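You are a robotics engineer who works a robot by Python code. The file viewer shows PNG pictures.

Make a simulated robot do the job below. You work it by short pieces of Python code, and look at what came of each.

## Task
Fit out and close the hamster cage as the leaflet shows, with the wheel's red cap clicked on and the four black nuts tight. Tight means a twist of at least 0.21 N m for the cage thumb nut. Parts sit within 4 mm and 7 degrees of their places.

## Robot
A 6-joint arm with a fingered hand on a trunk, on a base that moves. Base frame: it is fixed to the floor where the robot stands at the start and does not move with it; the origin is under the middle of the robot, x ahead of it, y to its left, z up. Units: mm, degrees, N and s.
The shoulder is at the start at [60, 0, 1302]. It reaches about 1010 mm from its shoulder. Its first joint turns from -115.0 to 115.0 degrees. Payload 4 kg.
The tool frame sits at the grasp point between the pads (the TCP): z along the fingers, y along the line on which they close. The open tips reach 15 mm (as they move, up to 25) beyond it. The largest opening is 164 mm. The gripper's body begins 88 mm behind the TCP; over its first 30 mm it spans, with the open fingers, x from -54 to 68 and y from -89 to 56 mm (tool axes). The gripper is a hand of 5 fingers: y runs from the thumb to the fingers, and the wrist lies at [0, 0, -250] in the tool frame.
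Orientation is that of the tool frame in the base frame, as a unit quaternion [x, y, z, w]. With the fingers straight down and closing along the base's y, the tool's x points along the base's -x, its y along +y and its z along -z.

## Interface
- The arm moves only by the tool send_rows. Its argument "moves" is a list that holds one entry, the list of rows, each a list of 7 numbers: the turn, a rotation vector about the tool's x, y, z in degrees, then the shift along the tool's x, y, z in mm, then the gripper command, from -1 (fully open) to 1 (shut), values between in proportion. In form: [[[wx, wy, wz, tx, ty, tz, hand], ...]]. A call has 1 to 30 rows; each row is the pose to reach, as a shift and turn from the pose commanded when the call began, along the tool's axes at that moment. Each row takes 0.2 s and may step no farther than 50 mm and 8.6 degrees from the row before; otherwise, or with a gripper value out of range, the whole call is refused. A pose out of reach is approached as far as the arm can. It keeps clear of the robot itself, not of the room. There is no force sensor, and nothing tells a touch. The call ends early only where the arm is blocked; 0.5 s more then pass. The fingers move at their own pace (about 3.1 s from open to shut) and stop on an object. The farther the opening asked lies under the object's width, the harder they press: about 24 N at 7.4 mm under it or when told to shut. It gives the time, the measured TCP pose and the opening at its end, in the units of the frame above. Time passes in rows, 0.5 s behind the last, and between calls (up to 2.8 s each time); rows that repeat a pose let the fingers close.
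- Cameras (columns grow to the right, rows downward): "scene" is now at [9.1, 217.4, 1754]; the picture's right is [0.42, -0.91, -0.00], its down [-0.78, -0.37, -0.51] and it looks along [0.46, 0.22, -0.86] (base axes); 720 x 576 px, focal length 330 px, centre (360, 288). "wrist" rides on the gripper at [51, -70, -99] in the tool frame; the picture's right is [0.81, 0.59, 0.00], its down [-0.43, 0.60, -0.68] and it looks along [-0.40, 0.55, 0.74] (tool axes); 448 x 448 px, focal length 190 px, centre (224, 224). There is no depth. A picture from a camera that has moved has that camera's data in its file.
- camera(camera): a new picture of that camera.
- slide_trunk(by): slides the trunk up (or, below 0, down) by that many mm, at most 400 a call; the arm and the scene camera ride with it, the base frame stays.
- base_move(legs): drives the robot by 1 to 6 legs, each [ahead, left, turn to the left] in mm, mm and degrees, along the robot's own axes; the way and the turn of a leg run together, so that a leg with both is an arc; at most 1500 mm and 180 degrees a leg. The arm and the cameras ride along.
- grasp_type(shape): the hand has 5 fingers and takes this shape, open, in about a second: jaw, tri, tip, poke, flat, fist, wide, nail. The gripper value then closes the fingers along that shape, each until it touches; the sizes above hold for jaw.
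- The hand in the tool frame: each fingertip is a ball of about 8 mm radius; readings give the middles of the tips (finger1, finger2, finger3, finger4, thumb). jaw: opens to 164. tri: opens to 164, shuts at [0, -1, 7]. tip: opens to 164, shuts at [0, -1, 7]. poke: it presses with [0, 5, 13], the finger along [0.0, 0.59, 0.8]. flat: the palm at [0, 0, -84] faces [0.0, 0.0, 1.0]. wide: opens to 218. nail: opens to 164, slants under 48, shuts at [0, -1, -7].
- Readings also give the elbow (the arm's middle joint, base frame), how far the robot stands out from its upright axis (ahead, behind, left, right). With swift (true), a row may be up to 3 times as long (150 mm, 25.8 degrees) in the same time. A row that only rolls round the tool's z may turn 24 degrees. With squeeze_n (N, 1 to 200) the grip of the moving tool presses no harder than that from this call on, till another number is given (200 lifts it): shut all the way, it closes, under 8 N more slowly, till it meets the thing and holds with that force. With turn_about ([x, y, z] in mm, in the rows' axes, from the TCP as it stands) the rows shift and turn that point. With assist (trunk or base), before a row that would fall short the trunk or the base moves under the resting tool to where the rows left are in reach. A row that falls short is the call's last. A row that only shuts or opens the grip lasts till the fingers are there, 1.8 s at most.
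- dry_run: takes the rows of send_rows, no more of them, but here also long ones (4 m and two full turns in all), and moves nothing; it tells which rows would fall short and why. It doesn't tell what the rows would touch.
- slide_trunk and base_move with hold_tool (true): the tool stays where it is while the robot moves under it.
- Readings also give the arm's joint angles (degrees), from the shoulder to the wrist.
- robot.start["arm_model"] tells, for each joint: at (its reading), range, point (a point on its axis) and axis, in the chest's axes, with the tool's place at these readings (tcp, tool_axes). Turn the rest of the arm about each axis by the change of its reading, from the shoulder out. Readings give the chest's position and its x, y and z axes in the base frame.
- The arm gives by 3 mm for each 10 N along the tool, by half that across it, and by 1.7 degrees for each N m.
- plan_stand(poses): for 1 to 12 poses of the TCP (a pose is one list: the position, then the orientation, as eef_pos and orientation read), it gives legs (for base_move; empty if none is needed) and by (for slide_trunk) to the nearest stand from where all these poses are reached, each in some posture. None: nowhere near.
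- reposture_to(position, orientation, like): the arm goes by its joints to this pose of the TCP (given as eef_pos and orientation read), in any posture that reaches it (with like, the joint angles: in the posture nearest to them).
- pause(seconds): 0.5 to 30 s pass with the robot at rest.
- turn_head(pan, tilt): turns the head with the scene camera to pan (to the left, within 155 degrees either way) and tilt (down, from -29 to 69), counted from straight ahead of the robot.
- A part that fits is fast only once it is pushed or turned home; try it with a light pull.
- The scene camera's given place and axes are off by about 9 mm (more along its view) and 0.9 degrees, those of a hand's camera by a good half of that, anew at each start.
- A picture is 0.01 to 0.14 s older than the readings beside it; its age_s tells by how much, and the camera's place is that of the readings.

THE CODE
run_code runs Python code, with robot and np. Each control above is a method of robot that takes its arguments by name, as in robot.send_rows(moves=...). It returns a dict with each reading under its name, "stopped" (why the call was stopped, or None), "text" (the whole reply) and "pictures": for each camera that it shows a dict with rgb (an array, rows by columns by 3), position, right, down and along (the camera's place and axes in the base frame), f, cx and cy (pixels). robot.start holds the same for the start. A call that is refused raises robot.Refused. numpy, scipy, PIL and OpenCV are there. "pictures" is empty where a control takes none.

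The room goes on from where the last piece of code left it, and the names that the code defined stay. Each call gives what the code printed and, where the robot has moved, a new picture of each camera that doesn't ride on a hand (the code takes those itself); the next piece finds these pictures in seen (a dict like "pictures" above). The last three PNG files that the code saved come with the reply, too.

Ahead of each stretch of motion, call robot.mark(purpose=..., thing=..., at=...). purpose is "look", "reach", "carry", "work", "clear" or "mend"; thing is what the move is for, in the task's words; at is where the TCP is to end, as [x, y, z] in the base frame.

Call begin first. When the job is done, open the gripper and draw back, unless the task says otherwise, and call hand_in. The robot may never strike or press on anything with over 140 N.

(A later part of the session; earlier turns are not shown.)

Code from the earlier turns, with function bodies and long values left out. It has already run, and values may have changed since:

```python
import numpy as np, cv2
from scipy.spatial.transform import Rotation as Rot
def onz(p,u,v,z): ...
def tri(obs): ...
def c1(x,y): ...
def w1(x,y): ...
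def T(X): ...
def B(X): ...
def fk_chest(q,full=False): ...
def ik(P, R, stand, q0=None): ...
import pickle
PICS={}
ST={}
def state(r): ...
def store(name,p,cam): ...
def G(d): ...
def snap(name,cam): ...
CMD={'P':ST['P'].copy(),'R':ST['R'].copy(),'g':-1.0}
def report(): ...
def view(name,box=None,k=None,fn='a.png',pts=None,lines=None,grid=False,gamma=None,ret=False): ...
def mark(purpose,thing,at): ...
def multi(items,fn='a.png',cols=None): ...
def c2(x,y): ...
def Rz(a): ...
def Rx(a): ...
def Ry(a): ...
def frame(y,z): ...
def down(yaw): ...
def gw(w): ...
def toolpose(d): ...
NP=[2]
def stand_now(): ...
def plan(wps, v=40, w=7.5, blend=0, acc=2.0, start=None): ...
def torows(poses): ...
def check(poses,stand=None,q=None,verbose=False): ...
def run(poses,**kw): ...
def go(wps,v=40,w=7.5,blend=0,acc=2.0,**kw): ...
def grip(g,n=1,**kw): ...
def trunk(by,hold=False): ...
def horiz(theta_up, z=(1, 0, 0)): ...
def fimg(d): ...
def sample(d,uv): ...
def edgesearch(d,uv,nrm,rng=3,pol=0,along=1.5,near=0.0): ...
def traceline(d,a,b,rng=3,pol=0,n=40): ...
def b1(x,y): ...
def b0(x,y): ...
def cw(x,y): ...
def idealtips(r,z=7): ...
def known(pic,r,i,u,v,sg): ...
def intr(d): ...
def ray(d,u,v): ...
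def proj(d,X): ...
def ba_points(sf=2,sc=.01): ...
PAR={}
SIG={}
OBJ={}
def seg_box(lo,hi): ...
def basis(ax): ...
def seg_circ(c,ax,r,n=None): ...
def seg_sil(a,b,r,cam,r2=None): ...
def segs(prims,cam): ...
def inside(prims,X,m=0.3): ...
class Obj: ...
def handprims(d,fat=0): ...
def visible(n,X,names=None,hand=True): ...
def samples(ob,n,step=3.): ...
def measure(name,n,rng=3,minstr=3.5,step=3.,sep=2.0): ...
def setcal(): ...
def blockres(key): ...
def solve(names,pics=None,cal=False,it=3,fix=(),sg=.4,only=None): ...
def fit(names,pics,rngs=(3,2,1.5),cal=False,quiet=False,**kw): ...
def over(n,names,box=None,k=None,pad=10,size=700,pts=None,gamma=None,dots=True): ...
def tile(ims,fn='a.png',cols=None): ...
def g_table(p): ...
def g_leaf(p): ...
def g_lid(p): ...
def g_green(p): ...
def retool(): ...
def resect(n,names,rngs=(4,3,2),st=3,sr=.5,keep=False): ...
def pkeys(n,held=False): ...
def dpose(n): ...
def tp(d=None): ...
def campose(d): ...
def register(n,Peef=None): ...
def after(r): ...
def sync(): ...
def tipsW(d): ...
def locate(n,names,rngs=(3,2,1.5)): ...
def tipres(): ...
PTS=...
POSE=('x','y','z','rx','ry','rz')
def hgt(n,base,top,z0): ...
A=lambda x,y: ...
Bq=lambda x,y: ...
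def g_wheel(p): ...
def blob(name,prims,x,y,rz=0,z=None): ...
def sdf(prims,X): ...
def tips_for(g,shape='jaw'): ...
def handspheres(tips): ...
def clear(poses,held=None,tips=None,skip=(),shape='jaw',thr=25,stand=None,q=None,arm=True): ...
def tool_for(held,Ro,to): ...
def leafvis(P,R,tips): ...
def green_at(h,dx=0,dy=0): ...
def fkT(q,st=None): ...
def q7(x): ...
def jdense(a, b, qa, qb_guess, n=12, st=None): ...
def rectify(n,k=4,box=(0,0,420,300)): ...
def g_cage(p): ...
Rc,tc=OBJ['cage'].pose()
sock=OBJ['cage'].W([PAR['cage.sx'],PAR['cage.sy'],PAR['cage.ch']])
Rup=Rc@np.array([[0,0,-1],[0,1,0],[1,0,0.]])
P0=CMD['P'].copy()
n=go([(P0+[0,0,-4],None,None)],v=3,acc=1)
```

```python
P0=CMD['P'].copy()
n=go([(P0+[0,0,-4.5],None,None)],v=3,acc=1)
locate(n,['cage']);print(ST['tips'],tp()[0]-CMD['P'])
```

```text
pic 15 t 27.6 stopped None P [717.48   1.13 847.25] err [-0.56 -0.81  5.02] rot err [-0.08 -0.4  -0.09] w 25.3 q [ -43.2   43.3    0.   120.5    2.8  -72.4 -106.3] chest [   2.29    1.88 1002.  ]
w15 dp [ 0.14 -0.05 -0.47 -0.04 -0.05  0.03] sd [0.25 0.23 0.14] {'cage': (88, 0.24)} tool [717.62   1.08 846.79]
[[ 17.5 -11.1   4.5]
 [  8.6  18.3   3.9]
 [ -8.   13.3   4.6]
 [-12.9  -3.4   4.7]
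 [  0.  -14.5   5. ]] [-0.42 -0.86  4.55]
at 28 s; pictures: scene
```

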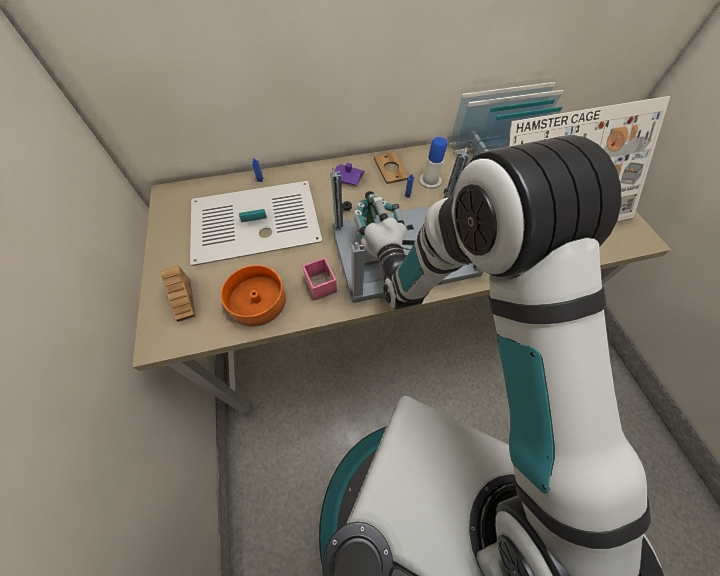

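```python
Rw,tw=OBJ['greenH'].pose();print(Rw,tw)
OBJ['greenH'].pics=[7,15]
tS=sock+[0,0,-29.6]+Rup@[PAR['green.L'],0,-PAR['green.t']/2]
Obj('stand',g_green,dict(x=(tS[0],2),y=(tS[1],2),z=(tS[2],2),rx=(0,1.5),ry=(0,1.5),rz=(0,1.5),L='green.L',w='green.w',t='green.t',e='green.e',pl='green.pl',pr='green.pr'),pics=[16,999]);OBJ['stand'].R0=Rup;print(tS)
P0=CMD['P'].copy();R0=CMD['R'].copy();mark('clear','green wheel stand',P0+[-75,0,15])
pl=[(P0+[0,0,3.5],R0,1),(P0+[0,0,4],R0,gw(50))]+plan([(P0+[-25,0,4],R0,gw(56)),(P0+[-75,-5,15],R0,gw(56))],v=20,acc=1.5,blend=.5,start=(P0+[0,0,4],R0,gw(50)))
pl.insert(2,(P0+[0,0,4],R0,gw(50)))
check(pl);clear(pl[3:]);n=run(pl)
locate(n,['cage','lid']);print(ST['tips'])
tile([over('w%d'%n,['stand','cage'],(130,90,400,290),5)],'a.png',1)
```

```text
[[ 0.    0.02 -1.  ]
 [ 0.01  1.    0.02]
 [ 1.   -0.01  0.  ]] [732.19   1.78 854.27]
[731.83   1.6  854.17]
9 rows; max err 0.0 qmin [ -43.3    37.4   120.2     2.57  -78.95 -106.18] qmax [ -43.09   43.54  133.64    2.77  -71.61 -105.85] max step 3.1370575067958555 end [ -43.15   37.4   133.64    2.57  -78.95 -105.85]
clear: stand/f1 0.2@0, stand/f2 4.0@0, stand/th 13.8@0, stand/f3 14.6@0, cage/palm 14.9@3.5, stand/f4 17.2@0, cage/k3 17.8@5
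pic 16 t 31.2 stopped None P [642.84  -3.79 857.73] err [-0.2  -0.73  0.5 ] rot err [ 0.    0.04 -0.08] w 54.7 q [ -43.4   37.     0.   133.9    2.9  -79.1 -106. ] chest [   2.73    1.78 1001.9 ]
w16 dp [ 0.49  0.57 -1.14 -0.01 -0.05 -0.02] sd [0.2  0.16 0.12] {'cage': (168, 0.29), 'lid': (4, 0.07)} tool [643.32  -3.22 856.59]
[[ 34.2 -11.4   7.2]
 [ 21.2  29.    7.4]
 [-21.4  29.1   6.9]
 [-33.5 -10.8   7.5]
 [ -0.1 -36.1   7. ]]
a.png [(1350, 1000)]
at 31 s; pictures: scene, a.png
```

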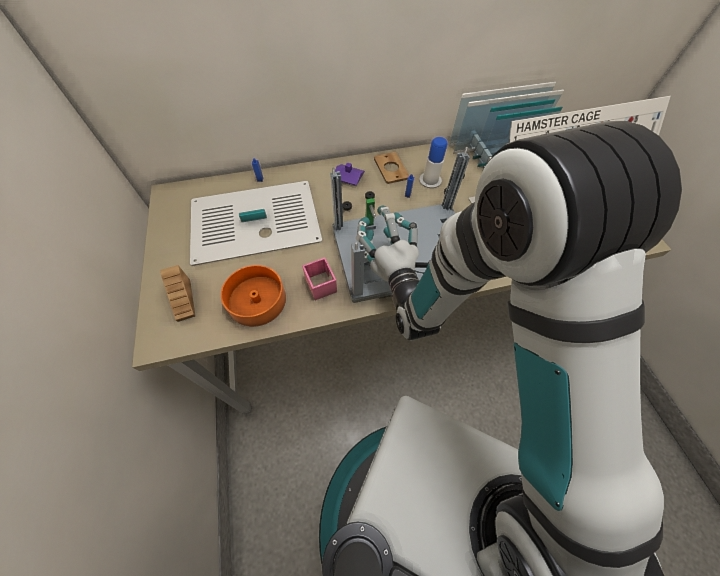

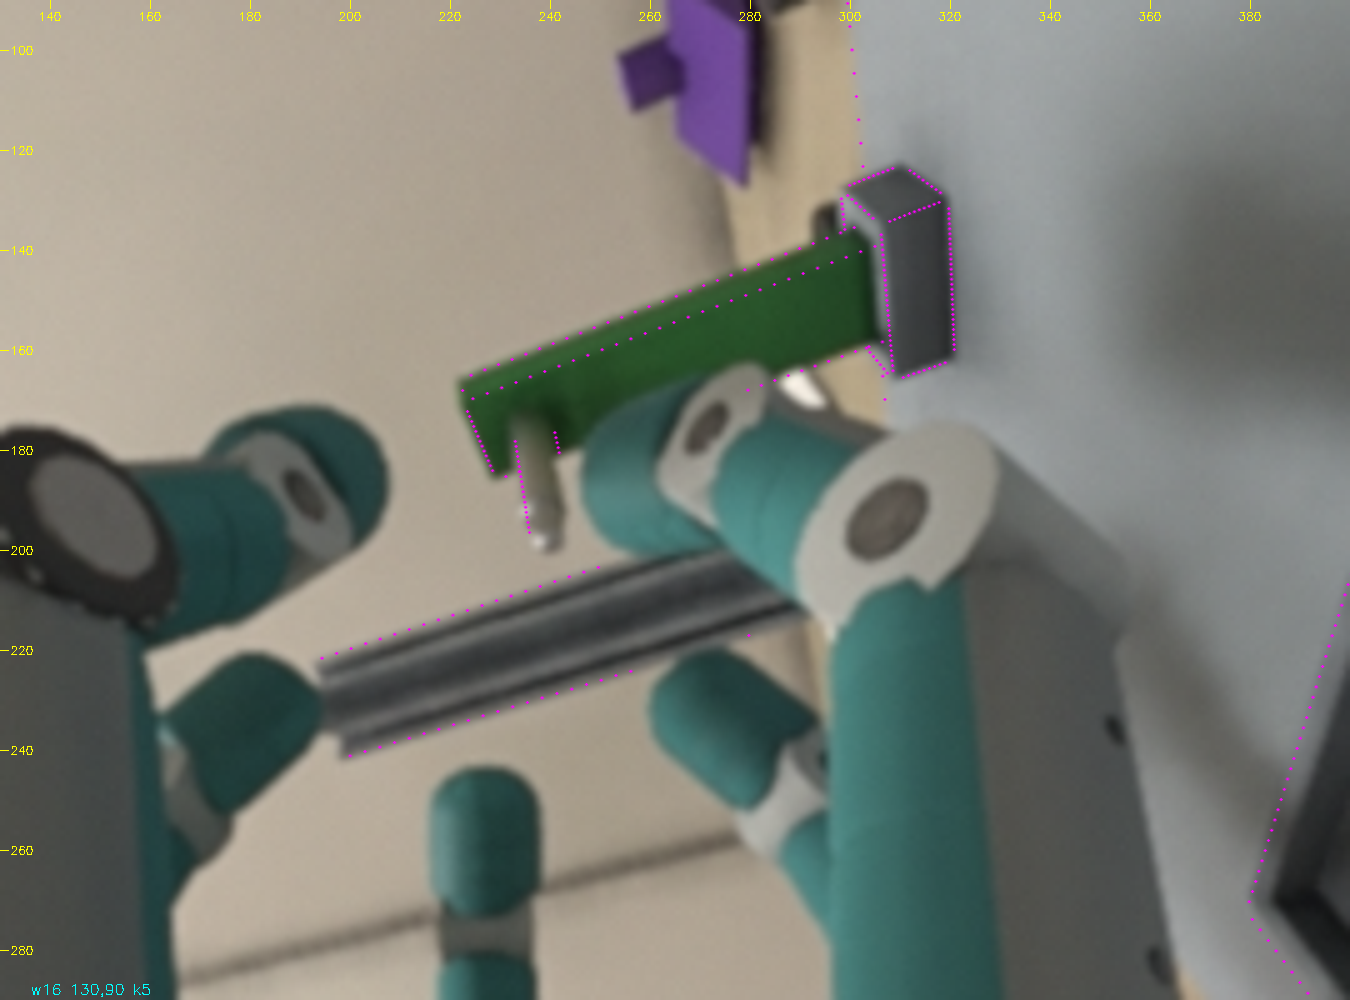

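```python
PAR['green.pl']=46;SIG['green.pl']=4
PTS.append(('stand',lambda p:np.array([-p.e,0,p.t+p.pl]),'w16',239,197.8,.6))
PTS.append(('greenH',lambda p:np.array([-p.e,0,p.t+p.pl]),'w7',120+461/4,130+575/4,.6))
PTS.append(('green',lambda p:np.array([-p.e,0,p.t+p.pl]),'w6',120+413/4,130+574/4,.6))
PTS.append(('green',lambda p:np.array([-p.e,0,p.t+p.pl]),'w1',165,277,.6))
solve(['green'],['w1','w6'],only=('pl',));print('pin',PAR['green.pl'])
sd=fit(['stand'],['w16','s16'],(2,1.5),only=POSE)
def axle(): o=OBJ['stand'];p=o.p();return o.W([-p.e,0,p.t]),o.W([-p.e,0,p.t+p.pl])
print(axle())
sync();st=stand_now();cur=(CMD['P'],CMD['R'],CMD['g'])
Rwh=down(139);Pw=np.array([PAR['wheel.x'],PAR['wheel.y'],900.])
U=(np.array([650,5,985.]),Ry(22)@CMD['R'],gw(56))
w1_,qm=jdense(cur,U,ST['q'],ST['q']);print(qm)
M=(np.array([630,190,1010.]),Rz(22)@Ry(55)@horiz(198),gw(56))
w2_,qm=jdense(U,M,qm,q7([-60,20,110,0,5,-105]));print(qm)
w3_,qe=jdense(M,(Pw,Rwh,gw(56)),qm,q7([-73,30,80,0,60,-105]));print(qe)
pl=plan(w1_+w2_+w3_,v=45,w=8.3,blend=1.5);check(pl);clear(pl)
```

```text
pin 43.486602094445516
stand {'x': '731.92+-0.47', 'y': '1.72+-0.31', 'z': '854.87+-0.19', 'rx': '-0.35+-0.32', 'ry': '0.39+-0.47', 'rz': '1.31+-0.58', 'L': np.float64(110.96), 'w': np.float64(19.54), 't': np.float64(10.77), 'e': np.float64(11.52), 'pl': np.float64(43.49), 'pr': np.float64(4.07)}
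stand     {'w16': (75, 0.16), 's16': (26, 0.39)}
(array([721.08,   1.24, 843.42]), array([677.63,  -0.39, 843.72]))
[ -44.13    4.62    0.    131.51    8.37  -22.23 -111.18]
[ -59.87    9.41    0.    104.69    1.34   30.96 -110.05]
[ -72.18   36.94    0.     74.45    0.07   68.65 -105.85]
15 rows; max err 0.0 qmin [ -72.18    5.5    74.45    0.07  -74.95 -115.7 ] qmax [ -43.28   36.94  133.66   10.81   68.65 -105.85] max step 17.089530728646437 end [ -72.18   36.94   74.45    0.07   68.65 -105.85]
clear: cage/palm 15.3@0, stand/f2 17.5@0.5, stand/f1 19.6@0.5, cage/k3 19.9@0
at 31 s; pictures: none, as the robot has not moved
```

```python
def jpath(qs,g0,g1,n=10,st=None):
    out=[];N=(len(qs)-1)*n
    for i in range(len(qs)-1):
        for k in range(1,n+1): P,R=fkT(qs[i]+(qs[i+1]-qs[i])*k/n,st);out.append((P,R,g0+(g1-g0)*(i*n+k)/N))
    return out
def ikq(P,R,guess,st=None):
    q,e=ik(P,R,st or stand_now(),guess if len(guess)==7 else q7(guess))
    if e>.5: print('IK miss',e,q)
    return q
q0=ikq(CMD['P'],CMD['R'],ST['q']);qe=ikq(Pw,Rwh,qe)
pl=plan(jpath([q0,q7([-45,5,131.5,0,-22,-105]),q7([-60,9.4,104.7,0,31,-105]),qe],gw(56),gw(50)),v=42,w=8.3,blend=1.5);check(pl);clear(pl)
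mark('reach','wheel',[Pw[0],Pw[1],778])
n=run(pl);n=trunk(-50)
locate(n,['table','cage','lid'])
tile([over('w%d'%n,['wheel'],(0,40,448,380),3)],'a.png',1)
```

```text
14 rows; max err 0.0 qmin [ -72.18    5.98   74.45   -1.06  -74.77 -162.76] qmax [ -43.35   36.94  133.6    57.67   68.65 -104.06] max step 58.72409049558844 end [ -72.18   36.94   74.45    0.07   68.65 -105.85]
clear: cage/palm 8.4@1, cage/k2 13.8@2.5, stand/f1 14.5@1, cage/k3 17.8@0, studs/palm 17.9@2.5, cage/wrist 18.3@1.5, stand/f2 23.4@0.5, studs/k2 24.5@3
pic 17 t 36.0 stopped None P [576.34 309.54 898.94] err [-1.75 -2.13 -1.06] rot err [-0.43 -0.28  0.27] w 49.7 q [ -72.4   36.4    0.    75.2   -0.4   68.2 -105.8] chest [   2.4     2.17 1001.  ]
pic 18 t 37.2 stopped None P [577.53 309.4  849.13] err [-0.56 -2.27 -0.87] rot err [-0.45 -0.26  0.25] w 49.7 q [ -72.3   36.4    0.    75.1   -0.4   68.3 -105.8] chest [  3.02   3.09 951.8 ]
w18 dp [ 0.11 -0.57  1.42 -0.03  0.02 -0.02] sd [0.19 0.44 0.18] {'table': (44, 0.19), 'lid': (64, 0.1)} tool [577.64 308.83 850.55]
a.png [(1344, 1020)]
at 37 s; pictures: scene, a.png
```

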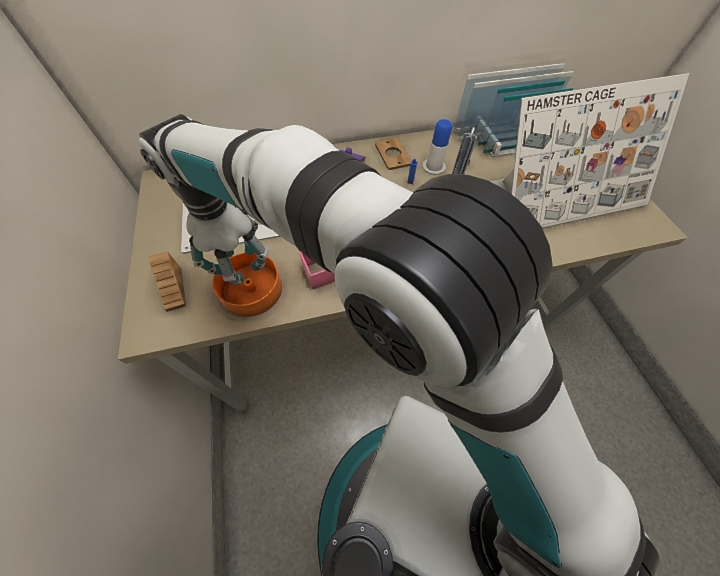

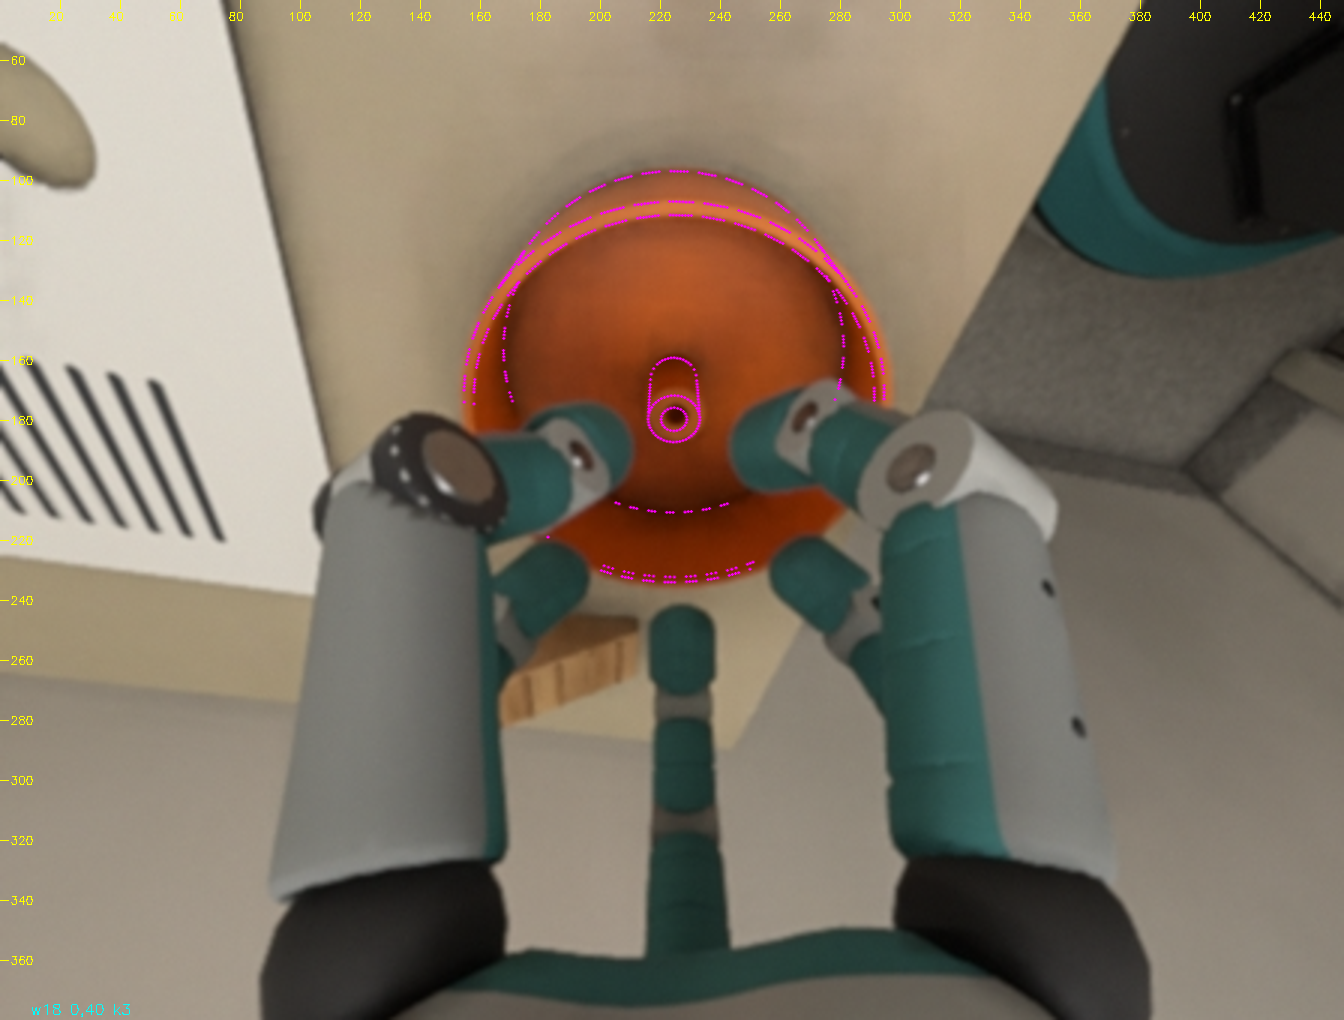

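```python
src4=r'''
def jplan(qs,g=None,v=42,w=8.3,acc=2.0,blend=.35,st=None,jmax=12,end=None):
    # smooth path through joint waypoints; rows are FK poses, shifted so that it starts at CMD
    st=st or stand_now();qs=np.array(qs);u=np.linspace(0,len(qs)-1,40*(len(qs)-1)+1);Q=[]
    for x in u:
        b=min(blend,x,len(qs)-1-x);xs=x+np.linspace(-b,b,11);Q.append([np.interp(xs,np.arange(len(qs)),qs[:,j]).mean() for j in range(7)])
    Q=np.array(Q);F=[fkT(q,st) for q in Q]
    ds=np.r_[0,np.cumsum([max(np.linalg.norm(F[i+1][0]-F[i][0])/v,np.degrees(Rot.from_matrix(F[i+1][1]@F[i][1].T).magnitude())/w,np.abs(Q[i+1]-Q[i]).max()/jmax) for i in range(len(Q)-1)])]
    L=ds[-1];a=min(acc,L);n=int(np.ceil(L+a));tt=np.arange(1,n+1)*(L+a)/n
    s=np.clip(np.where(tt<a,tt**2/(2*a),np.where(tt<L,tt-a/2,L-(L+a-tt)**2/(2*a))),0,L);g0=CMD['g'];g=g0 if g is None else g
    return [(*fkT(np.array([np.interp(x,ds,Q[:,j]) for j in range(7)]),st),float(g0+(g-g0)*x/L)) for x in s]
def qnow(): return ikq(CMD['P'],CMD['R'],ST['q'])
def hold(name,src,geom=None,sig=(3,3)):
    # make a held copy of a world object, as it now lies relative to the tool
    o=OBJ[src];Rw,tw=o.pose();P_,R_=tp();t=R_.T@(tw-P_)
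    pars={k:v for k,v in o.keys.items() if k not in POSE};pars.update(x=(t[0],sig[0]),y=(t[1],sig[0]),z=(t[2],sig[0]),rx=(0,sig[1]),ry=(0,sig[1]),rz=(0,sig[1]))
    h=Obj(name,geom or o.geom,pars,held=True,pics=[NP[0]-1,999]);h.R0=R_.T@Rw;o.pics=[o.pics[0] if o.pics else 0,NP[0]-2];return h
def place(name,src,sig=(2,1.5),pose=None):
    o=OBJ[src];Rw,t=pose or o.pose()
    pars={k:v for k,v in o.keys.items() if k not in POSE};pars.update(x=(t[0],sig[0]),y=(t[1],sig[0]),z=(t[2],sig[0]),rx=(0,sig[1]),ry=(0,sig[1]),rz=(0,sig[1]))
    h=Obj(name,o.geom,pars,pics=[NP[0],999]);h.R0=Rw;o.pics=[o.pics[0],NP[0]-1];return h
def save(): pickle.dump(dict(PICS={k:{a:b for a,b in v.items() if a!='fl'} for k,v in PICS.items()},PAR=PAR,CMD=CMD),open('state.pkl','wb'))
'''
open('planlib.py','a').write(src4);exec(src4)
locate(17,['table','lid']);
for k in('t','b'): SIG['wheel.'+k]=1
sd=fit(['wheel'],['w17','w18','s16'],(2,1.5),fix=('table.z',))
sync();Pg=OBJ['wheel'].W([0,0,PAR['wheel.hh']-11+6]);print(Pg)
n=go([(Pg+[0,0,25],Rwh,gw(42)),(Pg,Rwh,gw(42),.5)],v=22,acc=1.5,blend=.5)
locate(n,['table','lid','wheel']);print(ST['tips'],tp()[0]-Pg)
tile([over('w%d'%n,['wheel'],(90,90,360,320),4)],'a.png',1)
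```

```text
w17 dp [ 0.24 -0.59  0.77 -0.04  0.01 -0.02] sd [0.22 0.44 0.24] {'table': (45, 0.14), 'lid': (66, 0.09)} tool [576.58 308.95 899.71]
wheel {'x': '577.41+-0.04', 'y': '310.97+-0.11', 'z': np.float64(740.09), 'r': '68.44+-0.09', 'h': '49.28+-0.26', 't': '3.33+-0.05', 'b': '3.09+-0.36', 'hh': '31.44+-0.31', 'hr': '10.04+-0.08'}
wheel     {'w17': (199, 0.21), 'w18': (224, 0.17), 's16': (163, 0.31)}
[577.41 310.97 766.53]
pic 19 t 38.9 stopped None P [577.52 312.23 764.56] err [ 0.11  1.26 -1.97] rot err [0.16 0.23 0.32] w 41.6 q [ -72.2   42.     0.    78.5    0.4   59.3 -106.3] chest [  3.22   3.18 951.8 ]
w19 dp [ 0.44 -1.72  0.29 -0.    0.1  -0.05] sd [0.04 0.03 0.08] {'table': (41, 0.72), 'lid': (65, 0.16), 'wheel': (261, 0.24)} tool [577.96 310.51 764.85]
[[ 26.3  -8.7   7. ]
 [ 16.5  22.8   7.4]
 [-16.1  22.2   6.8]
 [-27.1  -9.    6.8]
 [  0.  -29.3   4.9]] [ 0.55 -0.46 -1.68]
a.png [(1080, 920)]
at 39 s; pictures: scene, a.png
```

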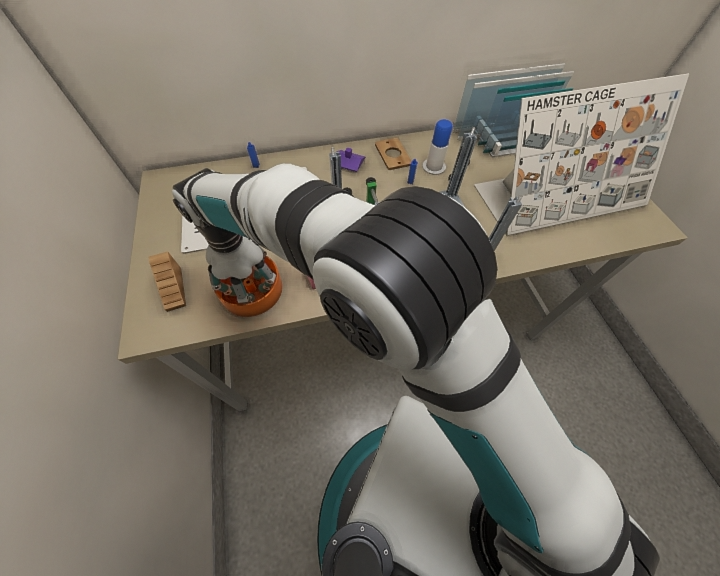

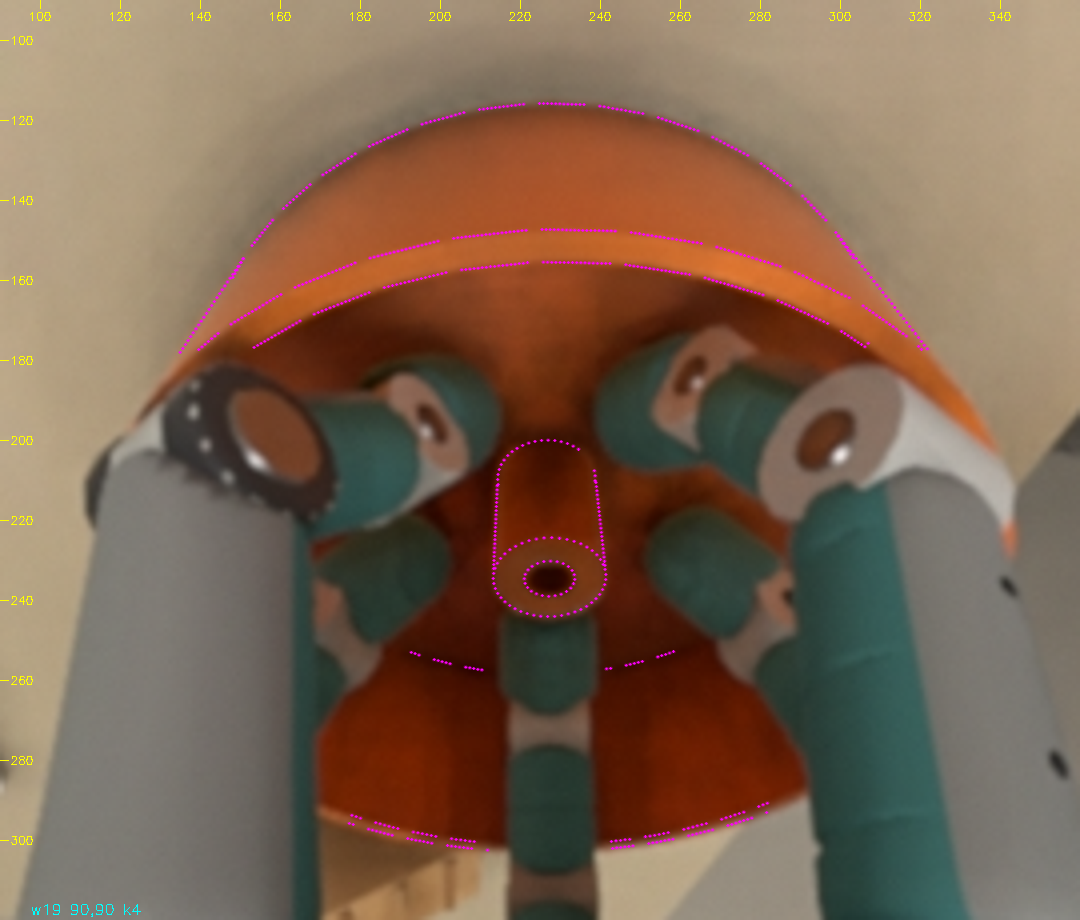

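```python
fit(['wheel'],['w17','w18','w19','s16'],(1.5,),fix=('table.z',))
n=grip(1,2,squeeze_n=24);print(ST['tips'])
locate(n,['table','lid']);hold('wheelH','wheel')
mark('carry','wheel',[694,0,843]);sync();P0=CMD['P'].copy()
n=go([(P0+[0,0,60],None,None)],v=20,acc=2);print(ST['tips'])
OBJ['wheelH'].pics[0]=n-1
fit(['wheelH'],['w%d'%n],(3,2,1.5),only=('x','y','z','rx','ry'))
tile([over('w%d'%n,['wheelH'],(90,90,360,320),4)],'a.png',1)
```

```text
wheel {'x': '577.42+-0.03', 'y': '310.88+-0.08', 'z': np.float64(740.09), 'r': '68.36+-0.07', 'h': '49.43+-0.10', 't': '3.26+-0.03', 'b': '3.27+-0.32', 'hh': '31.91+-0.15', 'hr': '10.18+-0.06'}
wheel     {'w17': (200, 0.24), 'w18': (226, 0.19), 'w19': (261, 0.19), 's16': (163, 0.33)}
pic 20 t 40.6 stopped None P [577.39 312.07 764.25] err [-0.02  1.1  -2.28] rot err [0.15 0.23 0.32] w 14.4 q [ -72.2   42.     0.    78.6    0.3   59.3 -106.3] chest [  3.22   3.18 951.7 ]
[[ 15.   -4.6   6.5]
 [  7.7  11.4   7.1]
 [ -8.1  12.3   5.8]
 [-13.6  -3.7   7.2]
 [  0.  -14.7   5.7]]
w20 dp [ 0.12 -1.44  0.69 -0.05  0.08 -0.06] sd [0.15 0.47 0.1 ] {'table': (42, 0.25), 'lid': (65, 0.23)} tool [577.51 310.63 764.94]
pic 21 t 42.1 stopped None P [576.75 312.06 824.53] err [-0.76  1.43 -0.42] rot err [ 0.02 -0.09 -0.01] w 14.4 q [ -72.3   37.8    0.    76.3    0.3   65.7 -106.2] chest [  3.16   3.1  951.8 ]
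[[ 14.3  -3.8   5.4]
 [  7.7  11.4   7.1]
 [ -8.1  12.3   5.8]
 [-13.6  -3.7   7.2]
 [  0.  -14.7   5.7]]
wheelH {'x': '0.25+-0.05', 'y': '0.22+-0.05', 'z': '23.91+-0.07', 'rx': '0.04+-0.06', 'ry': '-0.13+-0.06', 'rz': 0.0, 'r': np.float64(68.36), 'h': np.float64(49.43), 't': np.float64(3.26), 'b': np.float64(3.27), 'hh': np.float64(31.91), 'hr': np.float64(10.18)}
wheelH     {'w21': (326, 0.23)}
a.png [(1080, 920)]
at 42 s; pictures: scene, a.png
```

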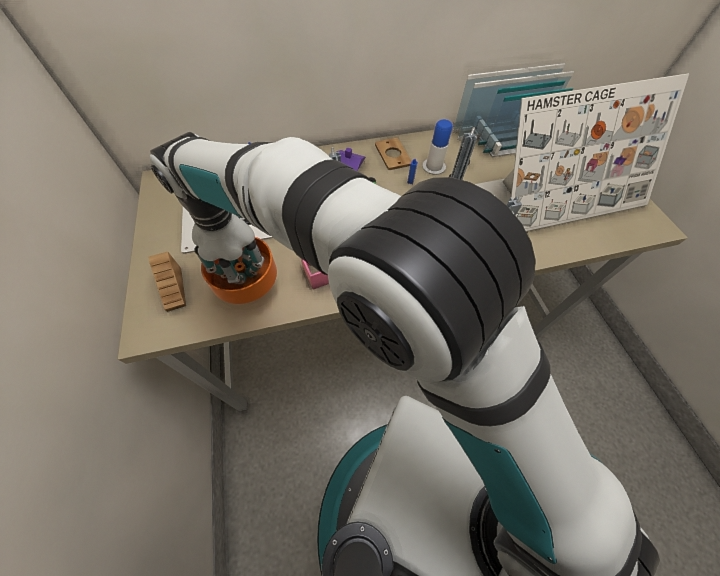

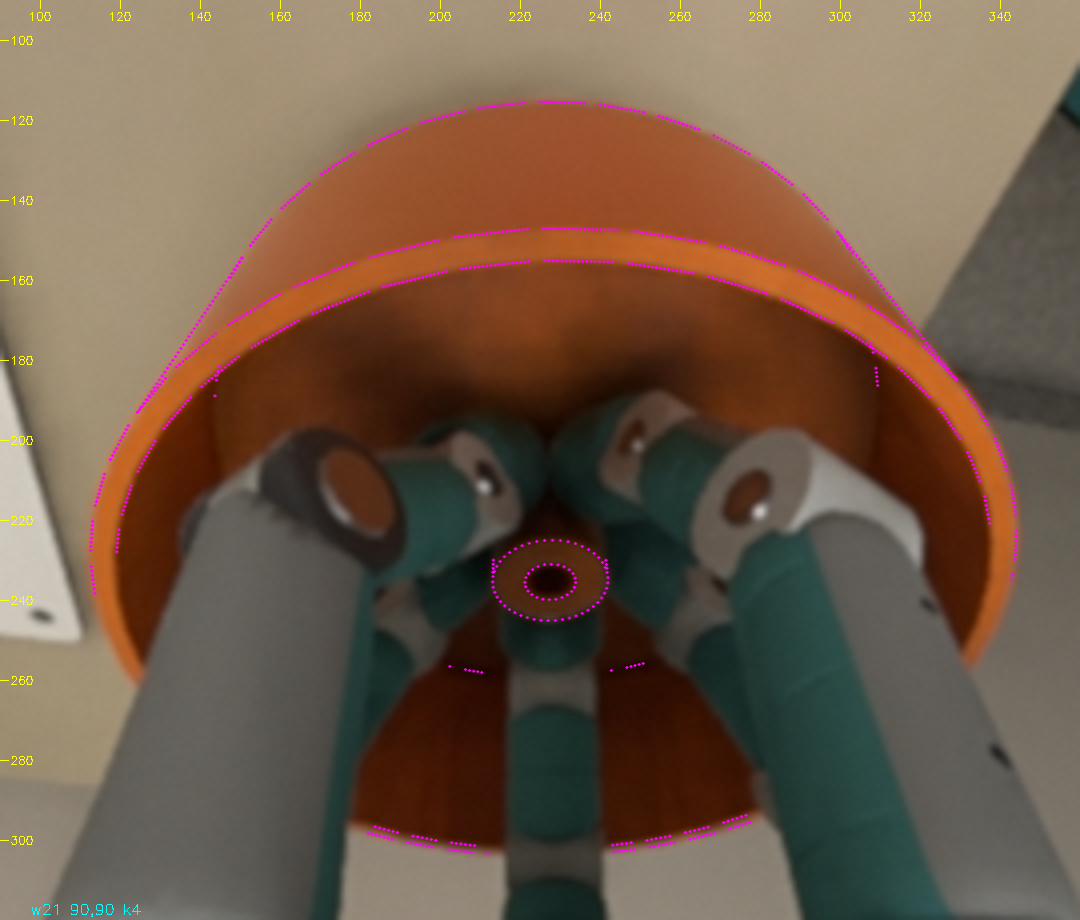

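```python
ab,at_=axle();adir=(ab-at_)/np.linalg.norm(ab-at_);adir=adir+Rc[:,0];adir/=np.linalg.norm(adir);print(adir)
def wheel_at(gap,dy=0,dz=0):
    R,t=OBJ['wheelH'].pose();P_,R_=tp();Rl=R_.T@R;tl=R_.T@(t-P_)
    Rt=horiz(198,adir);a=Rt@(-Rl[:,2]);Rt=Rot.align_vectors([adir],[a])[0].as_matrix()@Rt
    return at_-adir*gap+[0,dy,dz]-Rt@tl,Rt
Pe,Re=wheel_at(10);sync();st=stand_now()
qe=ikq(Pe,Re,[-43,30,134,3,-72,-106]);print(Pe,qe)
qu=ikq(Pe+[0,0,95],Ry(10)@Re,qe);print(qu)
qs=[qnow(),q7([-70,17,88,0,52,-106]),q7([-56,-2,112,0,10,-106]),q7([-45,1,130,0,-35,-106]),qe]
for q in qs: print(fkT(q)[0])
pl=jplan(qs);check(pl);clear(pl,'wheelH',ST['tips'])
```

```text
[ 1.    0.03 -0.  ]
[643.74  -1.51 844.29] [ -43.11   31.72    0.    135.45    2.43  -76.57 -108.5 ]
[ -43.05    8.31    0.    137.17    3.15  -44.92 -109.47]
[576.75 312.06 824.53]
[595.65 295.06 981.43]
[ 656.65  152.23 1080.03]
[ 669.14   31.42 1042.96]
[643.74  -1.51 844.29]
19 rows; max err 0.0 qmin [ -71.98   -0.78   77.12   -0.    -76.57 -108.5 ] qmax [ -43.11   36.74  135.45    2.43   64.86 -106.  ] max step 11.641478902228695 end [ -43.11   31.72  135.45    2.43  -76.57 -108.5 ]
clear: stand/held 2.3@15, cage/palm 6.0@15, stand/f1 11.1@16.5, stand/f2 13.3@16.5, cage/held 14.1@18, cage/k3 15.8@17.5, cage/wrist 17.3@14.5, studs/palm 20.1@14.5, stand/th 20.6@17, stand/f4 21.3@18, stand/f3 22.0@17.5
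at 42 s; pictures: none, as the robot has not moved
```

```python
qs=[qnow(),q7([-70,17,88,0,52,-106]),q7([-55,-2,114,0,10,-106]),q7([-42.5,-2,134,0,-32,-106]),ikq(Pe+[-8,-18,80],Ry(8)@Re,qe),qe]
pl=jplan(qs,blend=.45);check(pl);clear(pl,'wheelH',ST['tips'])
```

```text
18 rows; max err 0.0 qmin [ -71.98   -2.     77.12   -0.47  -76.57 -108.5 ] qmax [ -40.83   36.74  138.1     2.43   64.86 -106.  ] max step 11.639262575874211 end [ -43.11   31.72  135.45    2.43  -76.57 -108.5 ]
clear: stand/held 12.1@16, cage/palm 13.5@17, cage/held 14.1@17, cage/k3 15.9@17, stand/f2 17.9@16, stand/f1 20.5@16, stand/f4 21.3@17, stand/f3 22.6@16.5, stand/th 22.9@17
at 42 s; pictures: none, as the robot has not moved
```

```python
n=run(pl)
locate(n,['cage','lid','table']);print(ST['tips'])
fit(['wheelH'],['w%d'%n],(3,2,1.5),only=('x','y','z','rx','ry'))
print(OBJ['wheelH'].W([0,0,0])-at_, -OBJ['wheelH'].pose()[0][:,2])
tile([over('w%d'%n,['wheelH','cage','stand'],(0,0,448,448),2.5)],'a.png',1)
tile([over('s%d'%n,['wheelH','stand'],(325,150,425,250),10)],'b.png',1)
```

```text
pic 22 t 45.3 stopped None P [ 658.44  109.31 1042.23] err [ 14.7  110.82 197.94] rot err [-1.15 26.97 10.79] w 14.4 q [-52.4  -2.1   0.  119.  -17.    0.2 -88.4] chest [  2.11   0.86 951.6 ]
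w22 dp [ 0.45 -1.43  1.1   0.01  0.01  0.03] sd [0.33 0.21 0.29] {'cage': (101, 0.27), 'lid': (73, 0.08), 'table': (16, 0.3)} tool [ 658.89  107.88 1043.33]
[[ 14.3  -3.8   5.4]
 [  8.4  11.5   6.8]
 [ -7.9  11.    5.9]
 [-13.5  -5.2   7.1]
 [  0.  -14.7   5.7]]
wheelH {'x': '0.02+-0.05', 'y': '-0.04+-0.05', 'z': '24.42+-0.07', 'rx': '-0.02+-0.06', 'ry': '-0.10+-0.07', 'rz': 0.0, 'r': np.float64(68.36), 'h': np.float64(49.43), 't': np.float64(3.26), 'b': np.float64(3.27), 'hh': np.float64(31.91), 'hr': np.float64(10.18)}
wheelH     {'w22': (321, 0.23)}
[  2.36 113.24 188.37] [ 0.87  0.2  -0.46]
a.png [(1120, 1120)]
b.png [(1000, 1000)]
at 45 s; pictures: scene, a.png, b.png
```

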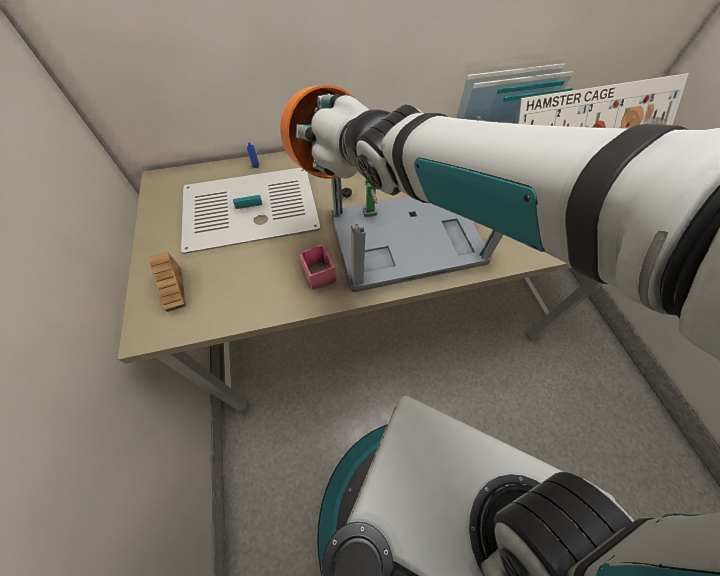

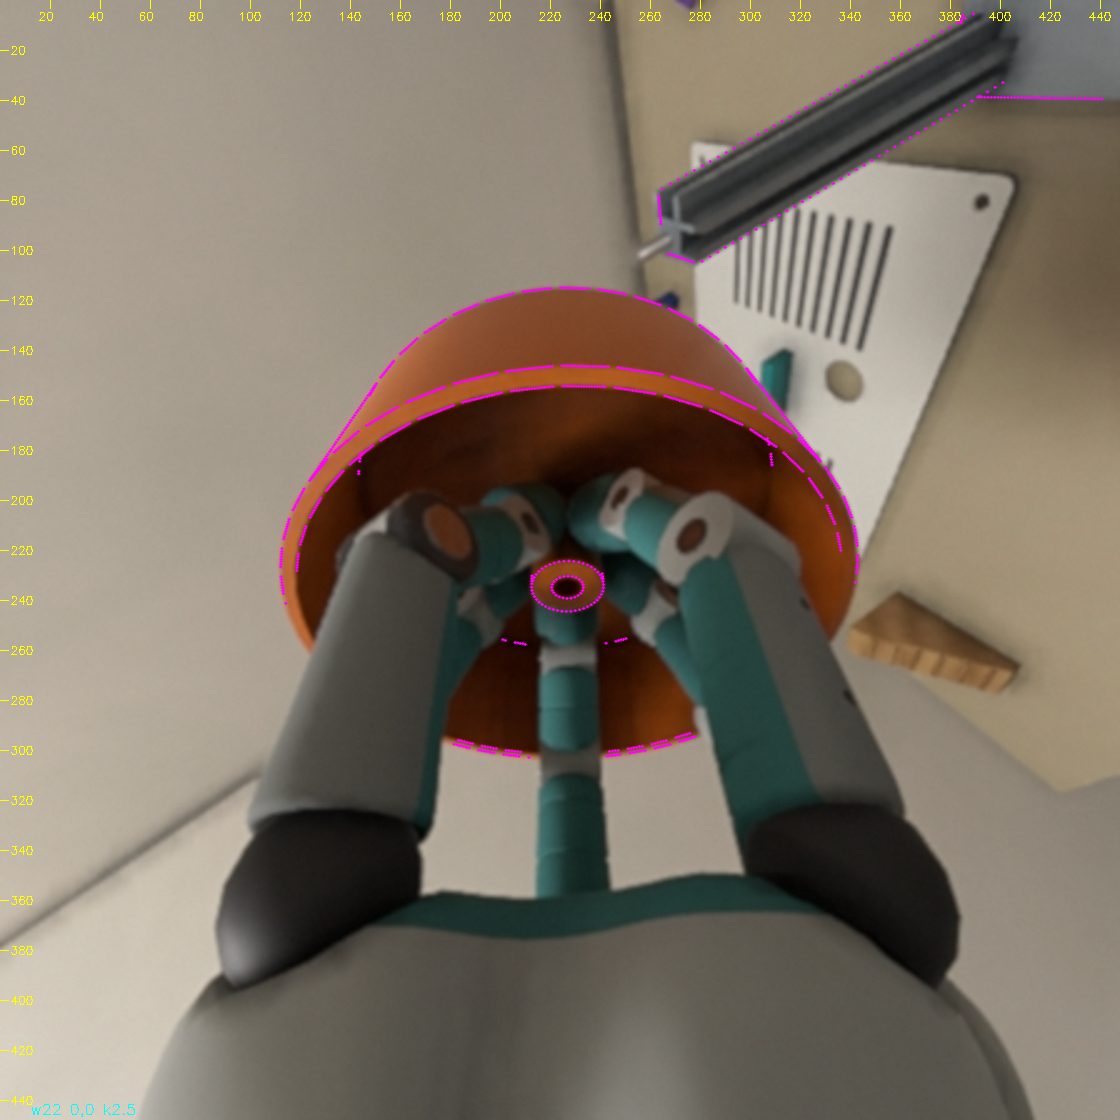

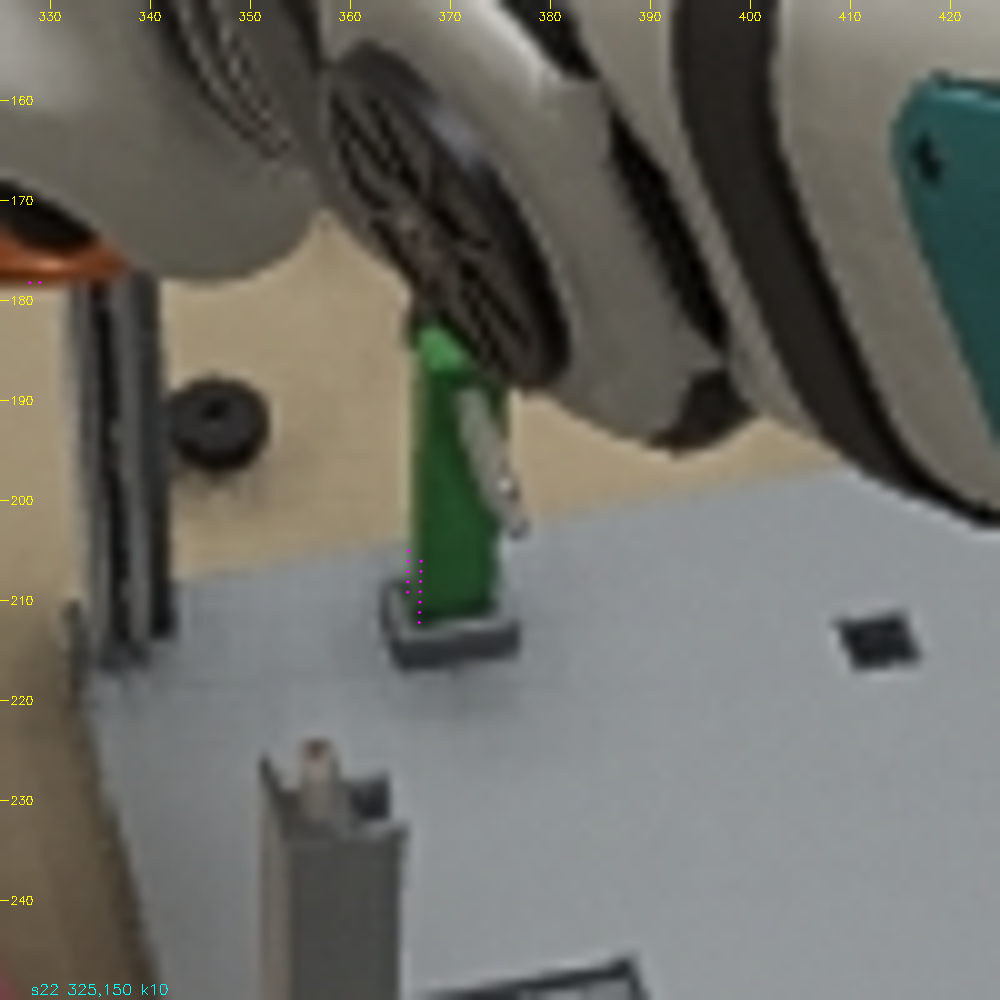

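```python
print(ST['r']['text'])
```

```text
time: 45.3
eef_pos: [442.6, 499.1, 1041.8]
orientation: [-0.477, 0.708, 0.165, 0.494]
gripper_width: 14.4
shape: jaw
fingertips: [[14.3, -3.8, 5.4], [8.4, 11.5, 6.8], [-7.9, 11.0, 5.9], [-13.5, -5.2, 7.1], [0.0, -14.7, 5.7]]
joint angles: [-52.4, -2.1, 0.0, 119.0, -17.0, 0.2, -88.4]
elbow: [74.4, 21.8, 1304.8]
out of reach, approached as far as the arm can: row 11 (row 11: the arm can't take that pose from this posture; short by 41.0 mm and 8.0 degrees)
joints allow a turn about the tool's z of: [360.0, -230.0]
trunk travel left (down, up): [-480.0, 510.0]
robot x, y, heading: [0.1, 0.1, 0.2]
stands out: [477.0, 308.0, 527.0, 308.0]
chest position: [1.1, 2.0, 951.6]
chest axes: [[1.0, 0.0, -0.0004], [0.0, 1.0, -0.0019], [0.0004, 0.0019, 1.0]]
head pan, tilt: [25.1, 59.3]
at 45 s; pictures: none, as the robot has not moved
```

```python
sync();qn=qnow();print(qn,ST['q'])
qn=ST['q'].copy()
tail=[q7([-42.5,-2,134,0,-35,-106]),ikq(Pe+[-8,-18,80],Ry(8)@Re,qe),qe]
pl=jplan([qn,q7([-49,-2,124,-17,-18,-88.4])]+tail,blend=.45);check(pl);clear(pl,'wheelH',ST['tips'])
print(torows(pl)[0]);r=robot.dry_run(moves=[torows(pl)]);print(r['text'])
```

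```text
[ -52.15   -1.72    0.    118.56   20.56    0.65 -126.16] [-52.4  -2.1   0.  119.  -17.    0.2 -88.4]
11 rows; max err 0.0 qmin [ -51.93   -2.09  119.69  -17.    -76.57 -108.5 ] qmax [-41.15  31.72 137.93   2.43  -2.31 -88.4 ] max step 10.911916229003014 end [ -43.11   31.72  135.45    2.43  -76.57 -108.5 ]
clear: stand/held 12.7@9, cage/held 14.2@10, cage/palm 15.8@10, cage/k3 17.9@10, stand/f2 19.1@8.5, stand/f1 22.2@9, stand/f3 22.3@9.5, stand/f4 22.6@10, stand/th 24.8@10
[0.3072668913313407, -2.054092146583221, 0.29738037666819994, -2.554825331905564, -1.1821734745696386, -1.7196686014043454, 1.0]
every row is in reach
fingertips at the last pose, as now bent (base frame): [[513.0, 403.0, 828.0], [504.0, 416.0, 829.0], [500.0, 419.0, 844.0], [509.0, 409.0, 855.0], [517.0, 398.0, 845.0]]
at 45 s; pictures: scene
```

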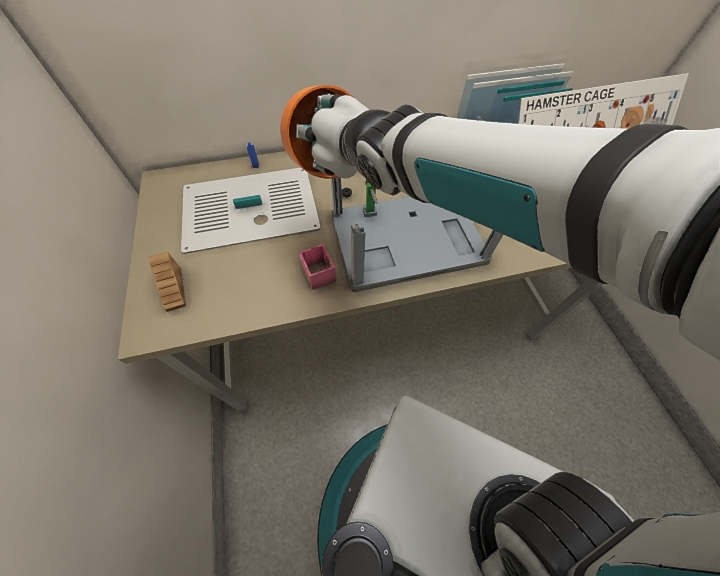

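```python
tail[-1]=ikq(Pe+[-3,0,3],Re,qe)
pl=jplan([qn,q7([-49,-2,124,-17,-18,-88.4])]+tail,blend=.45)
def run(poses,**kw):
    while poses:
        part,poses=poses[:30],poses[30:]
        r=robot.send_rows(moves=[torows(part)],**kw)
        CMD['P'],CMD['R'],CMD['g']=part[-1][0].copy(),part[-1][1].copy(),part[-1][2]
        if r['stopped'] or 'out of reach' in r['text']: print('!!!',[l for l in r['text'].split('\n') if 'reach' in l or 'stop' in l or 'block' in l]);break
    return after(r)
def dry(pl): t=robot.dry_run(moves=[torows(pl)])['text'].split('\n');print('dry:',[l for l in t if not l.startswith('fingertips')]);return t[0].startswith('every row')
if dry(pl):
    n=run(pl)
    locate(n,['cage','lid','table']);print(ST['tips'])
    fit(['wheelH'],['w%d'%n],(3,2,1.5),only=('x','y','z','rx','ry'))
    print(OBJ['wheelH'].W([0,0,0])-at_, -OBJ['wheelH'].pose()[0][:,2])
    tile([over('w%d'%n,['wheelH','cage','stand'],(0,0,448,448),2.5)],'a.png',1)
    tile([over('s%d'%n,['wheelH','stand'],(325,150,425,250),10)],'b.png',1)
```

```text
dry: ['every row is in reach']
pic 23 t 48.0 stopped None P [645.27  -1.   845.25] err [ 4.54  0.51 -2.04] rot err [-0.11 -0.25  0.01] w 14.4 q [ -43.7   31.8    0.   135.1    3.   -76.8 -108.8] chest [  2.49   0.69 951.6 ]
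w23 dp [-0.13  0.11 -0.16  0.02  0.03 -0.02] sd [0.15 0.17 0.11] {'cage': (108, 0.38)} tool [645.14  -0.89 845.09]
[[ 14.   -4.7   6.2]
 [  8.4  11.5   6.8]
 [ -7.9  11.    5.9]
 [-13.5  -5.2   7.1]
 [  0.  -14.7   5.7]]
wheelH {'x': '0.17+-0.05', 'y': '0.11+-0.05', 'z': '24.48+-0.07', 'rx': '-0.19+-0.05', 'ry': '-0.06+-0.06', 'rz': 0.0, 'r': np.float64(68.36), 'h': np.float64(49.43), 't': np.float64(3.26), 'b': np.float64(3.27), 'hh': np.float64(31.91), 'hr': np.float64(10.18)}
wheelH     {'w23': (318, 0.23)}
[-8.02  0.3   1.03] [ 1.    0.03 -0.  ]
a.png [(1120, 1120)]
b.png [(1000, 1000)]
at 48 s; pictures: scene, a.png, b.png
```

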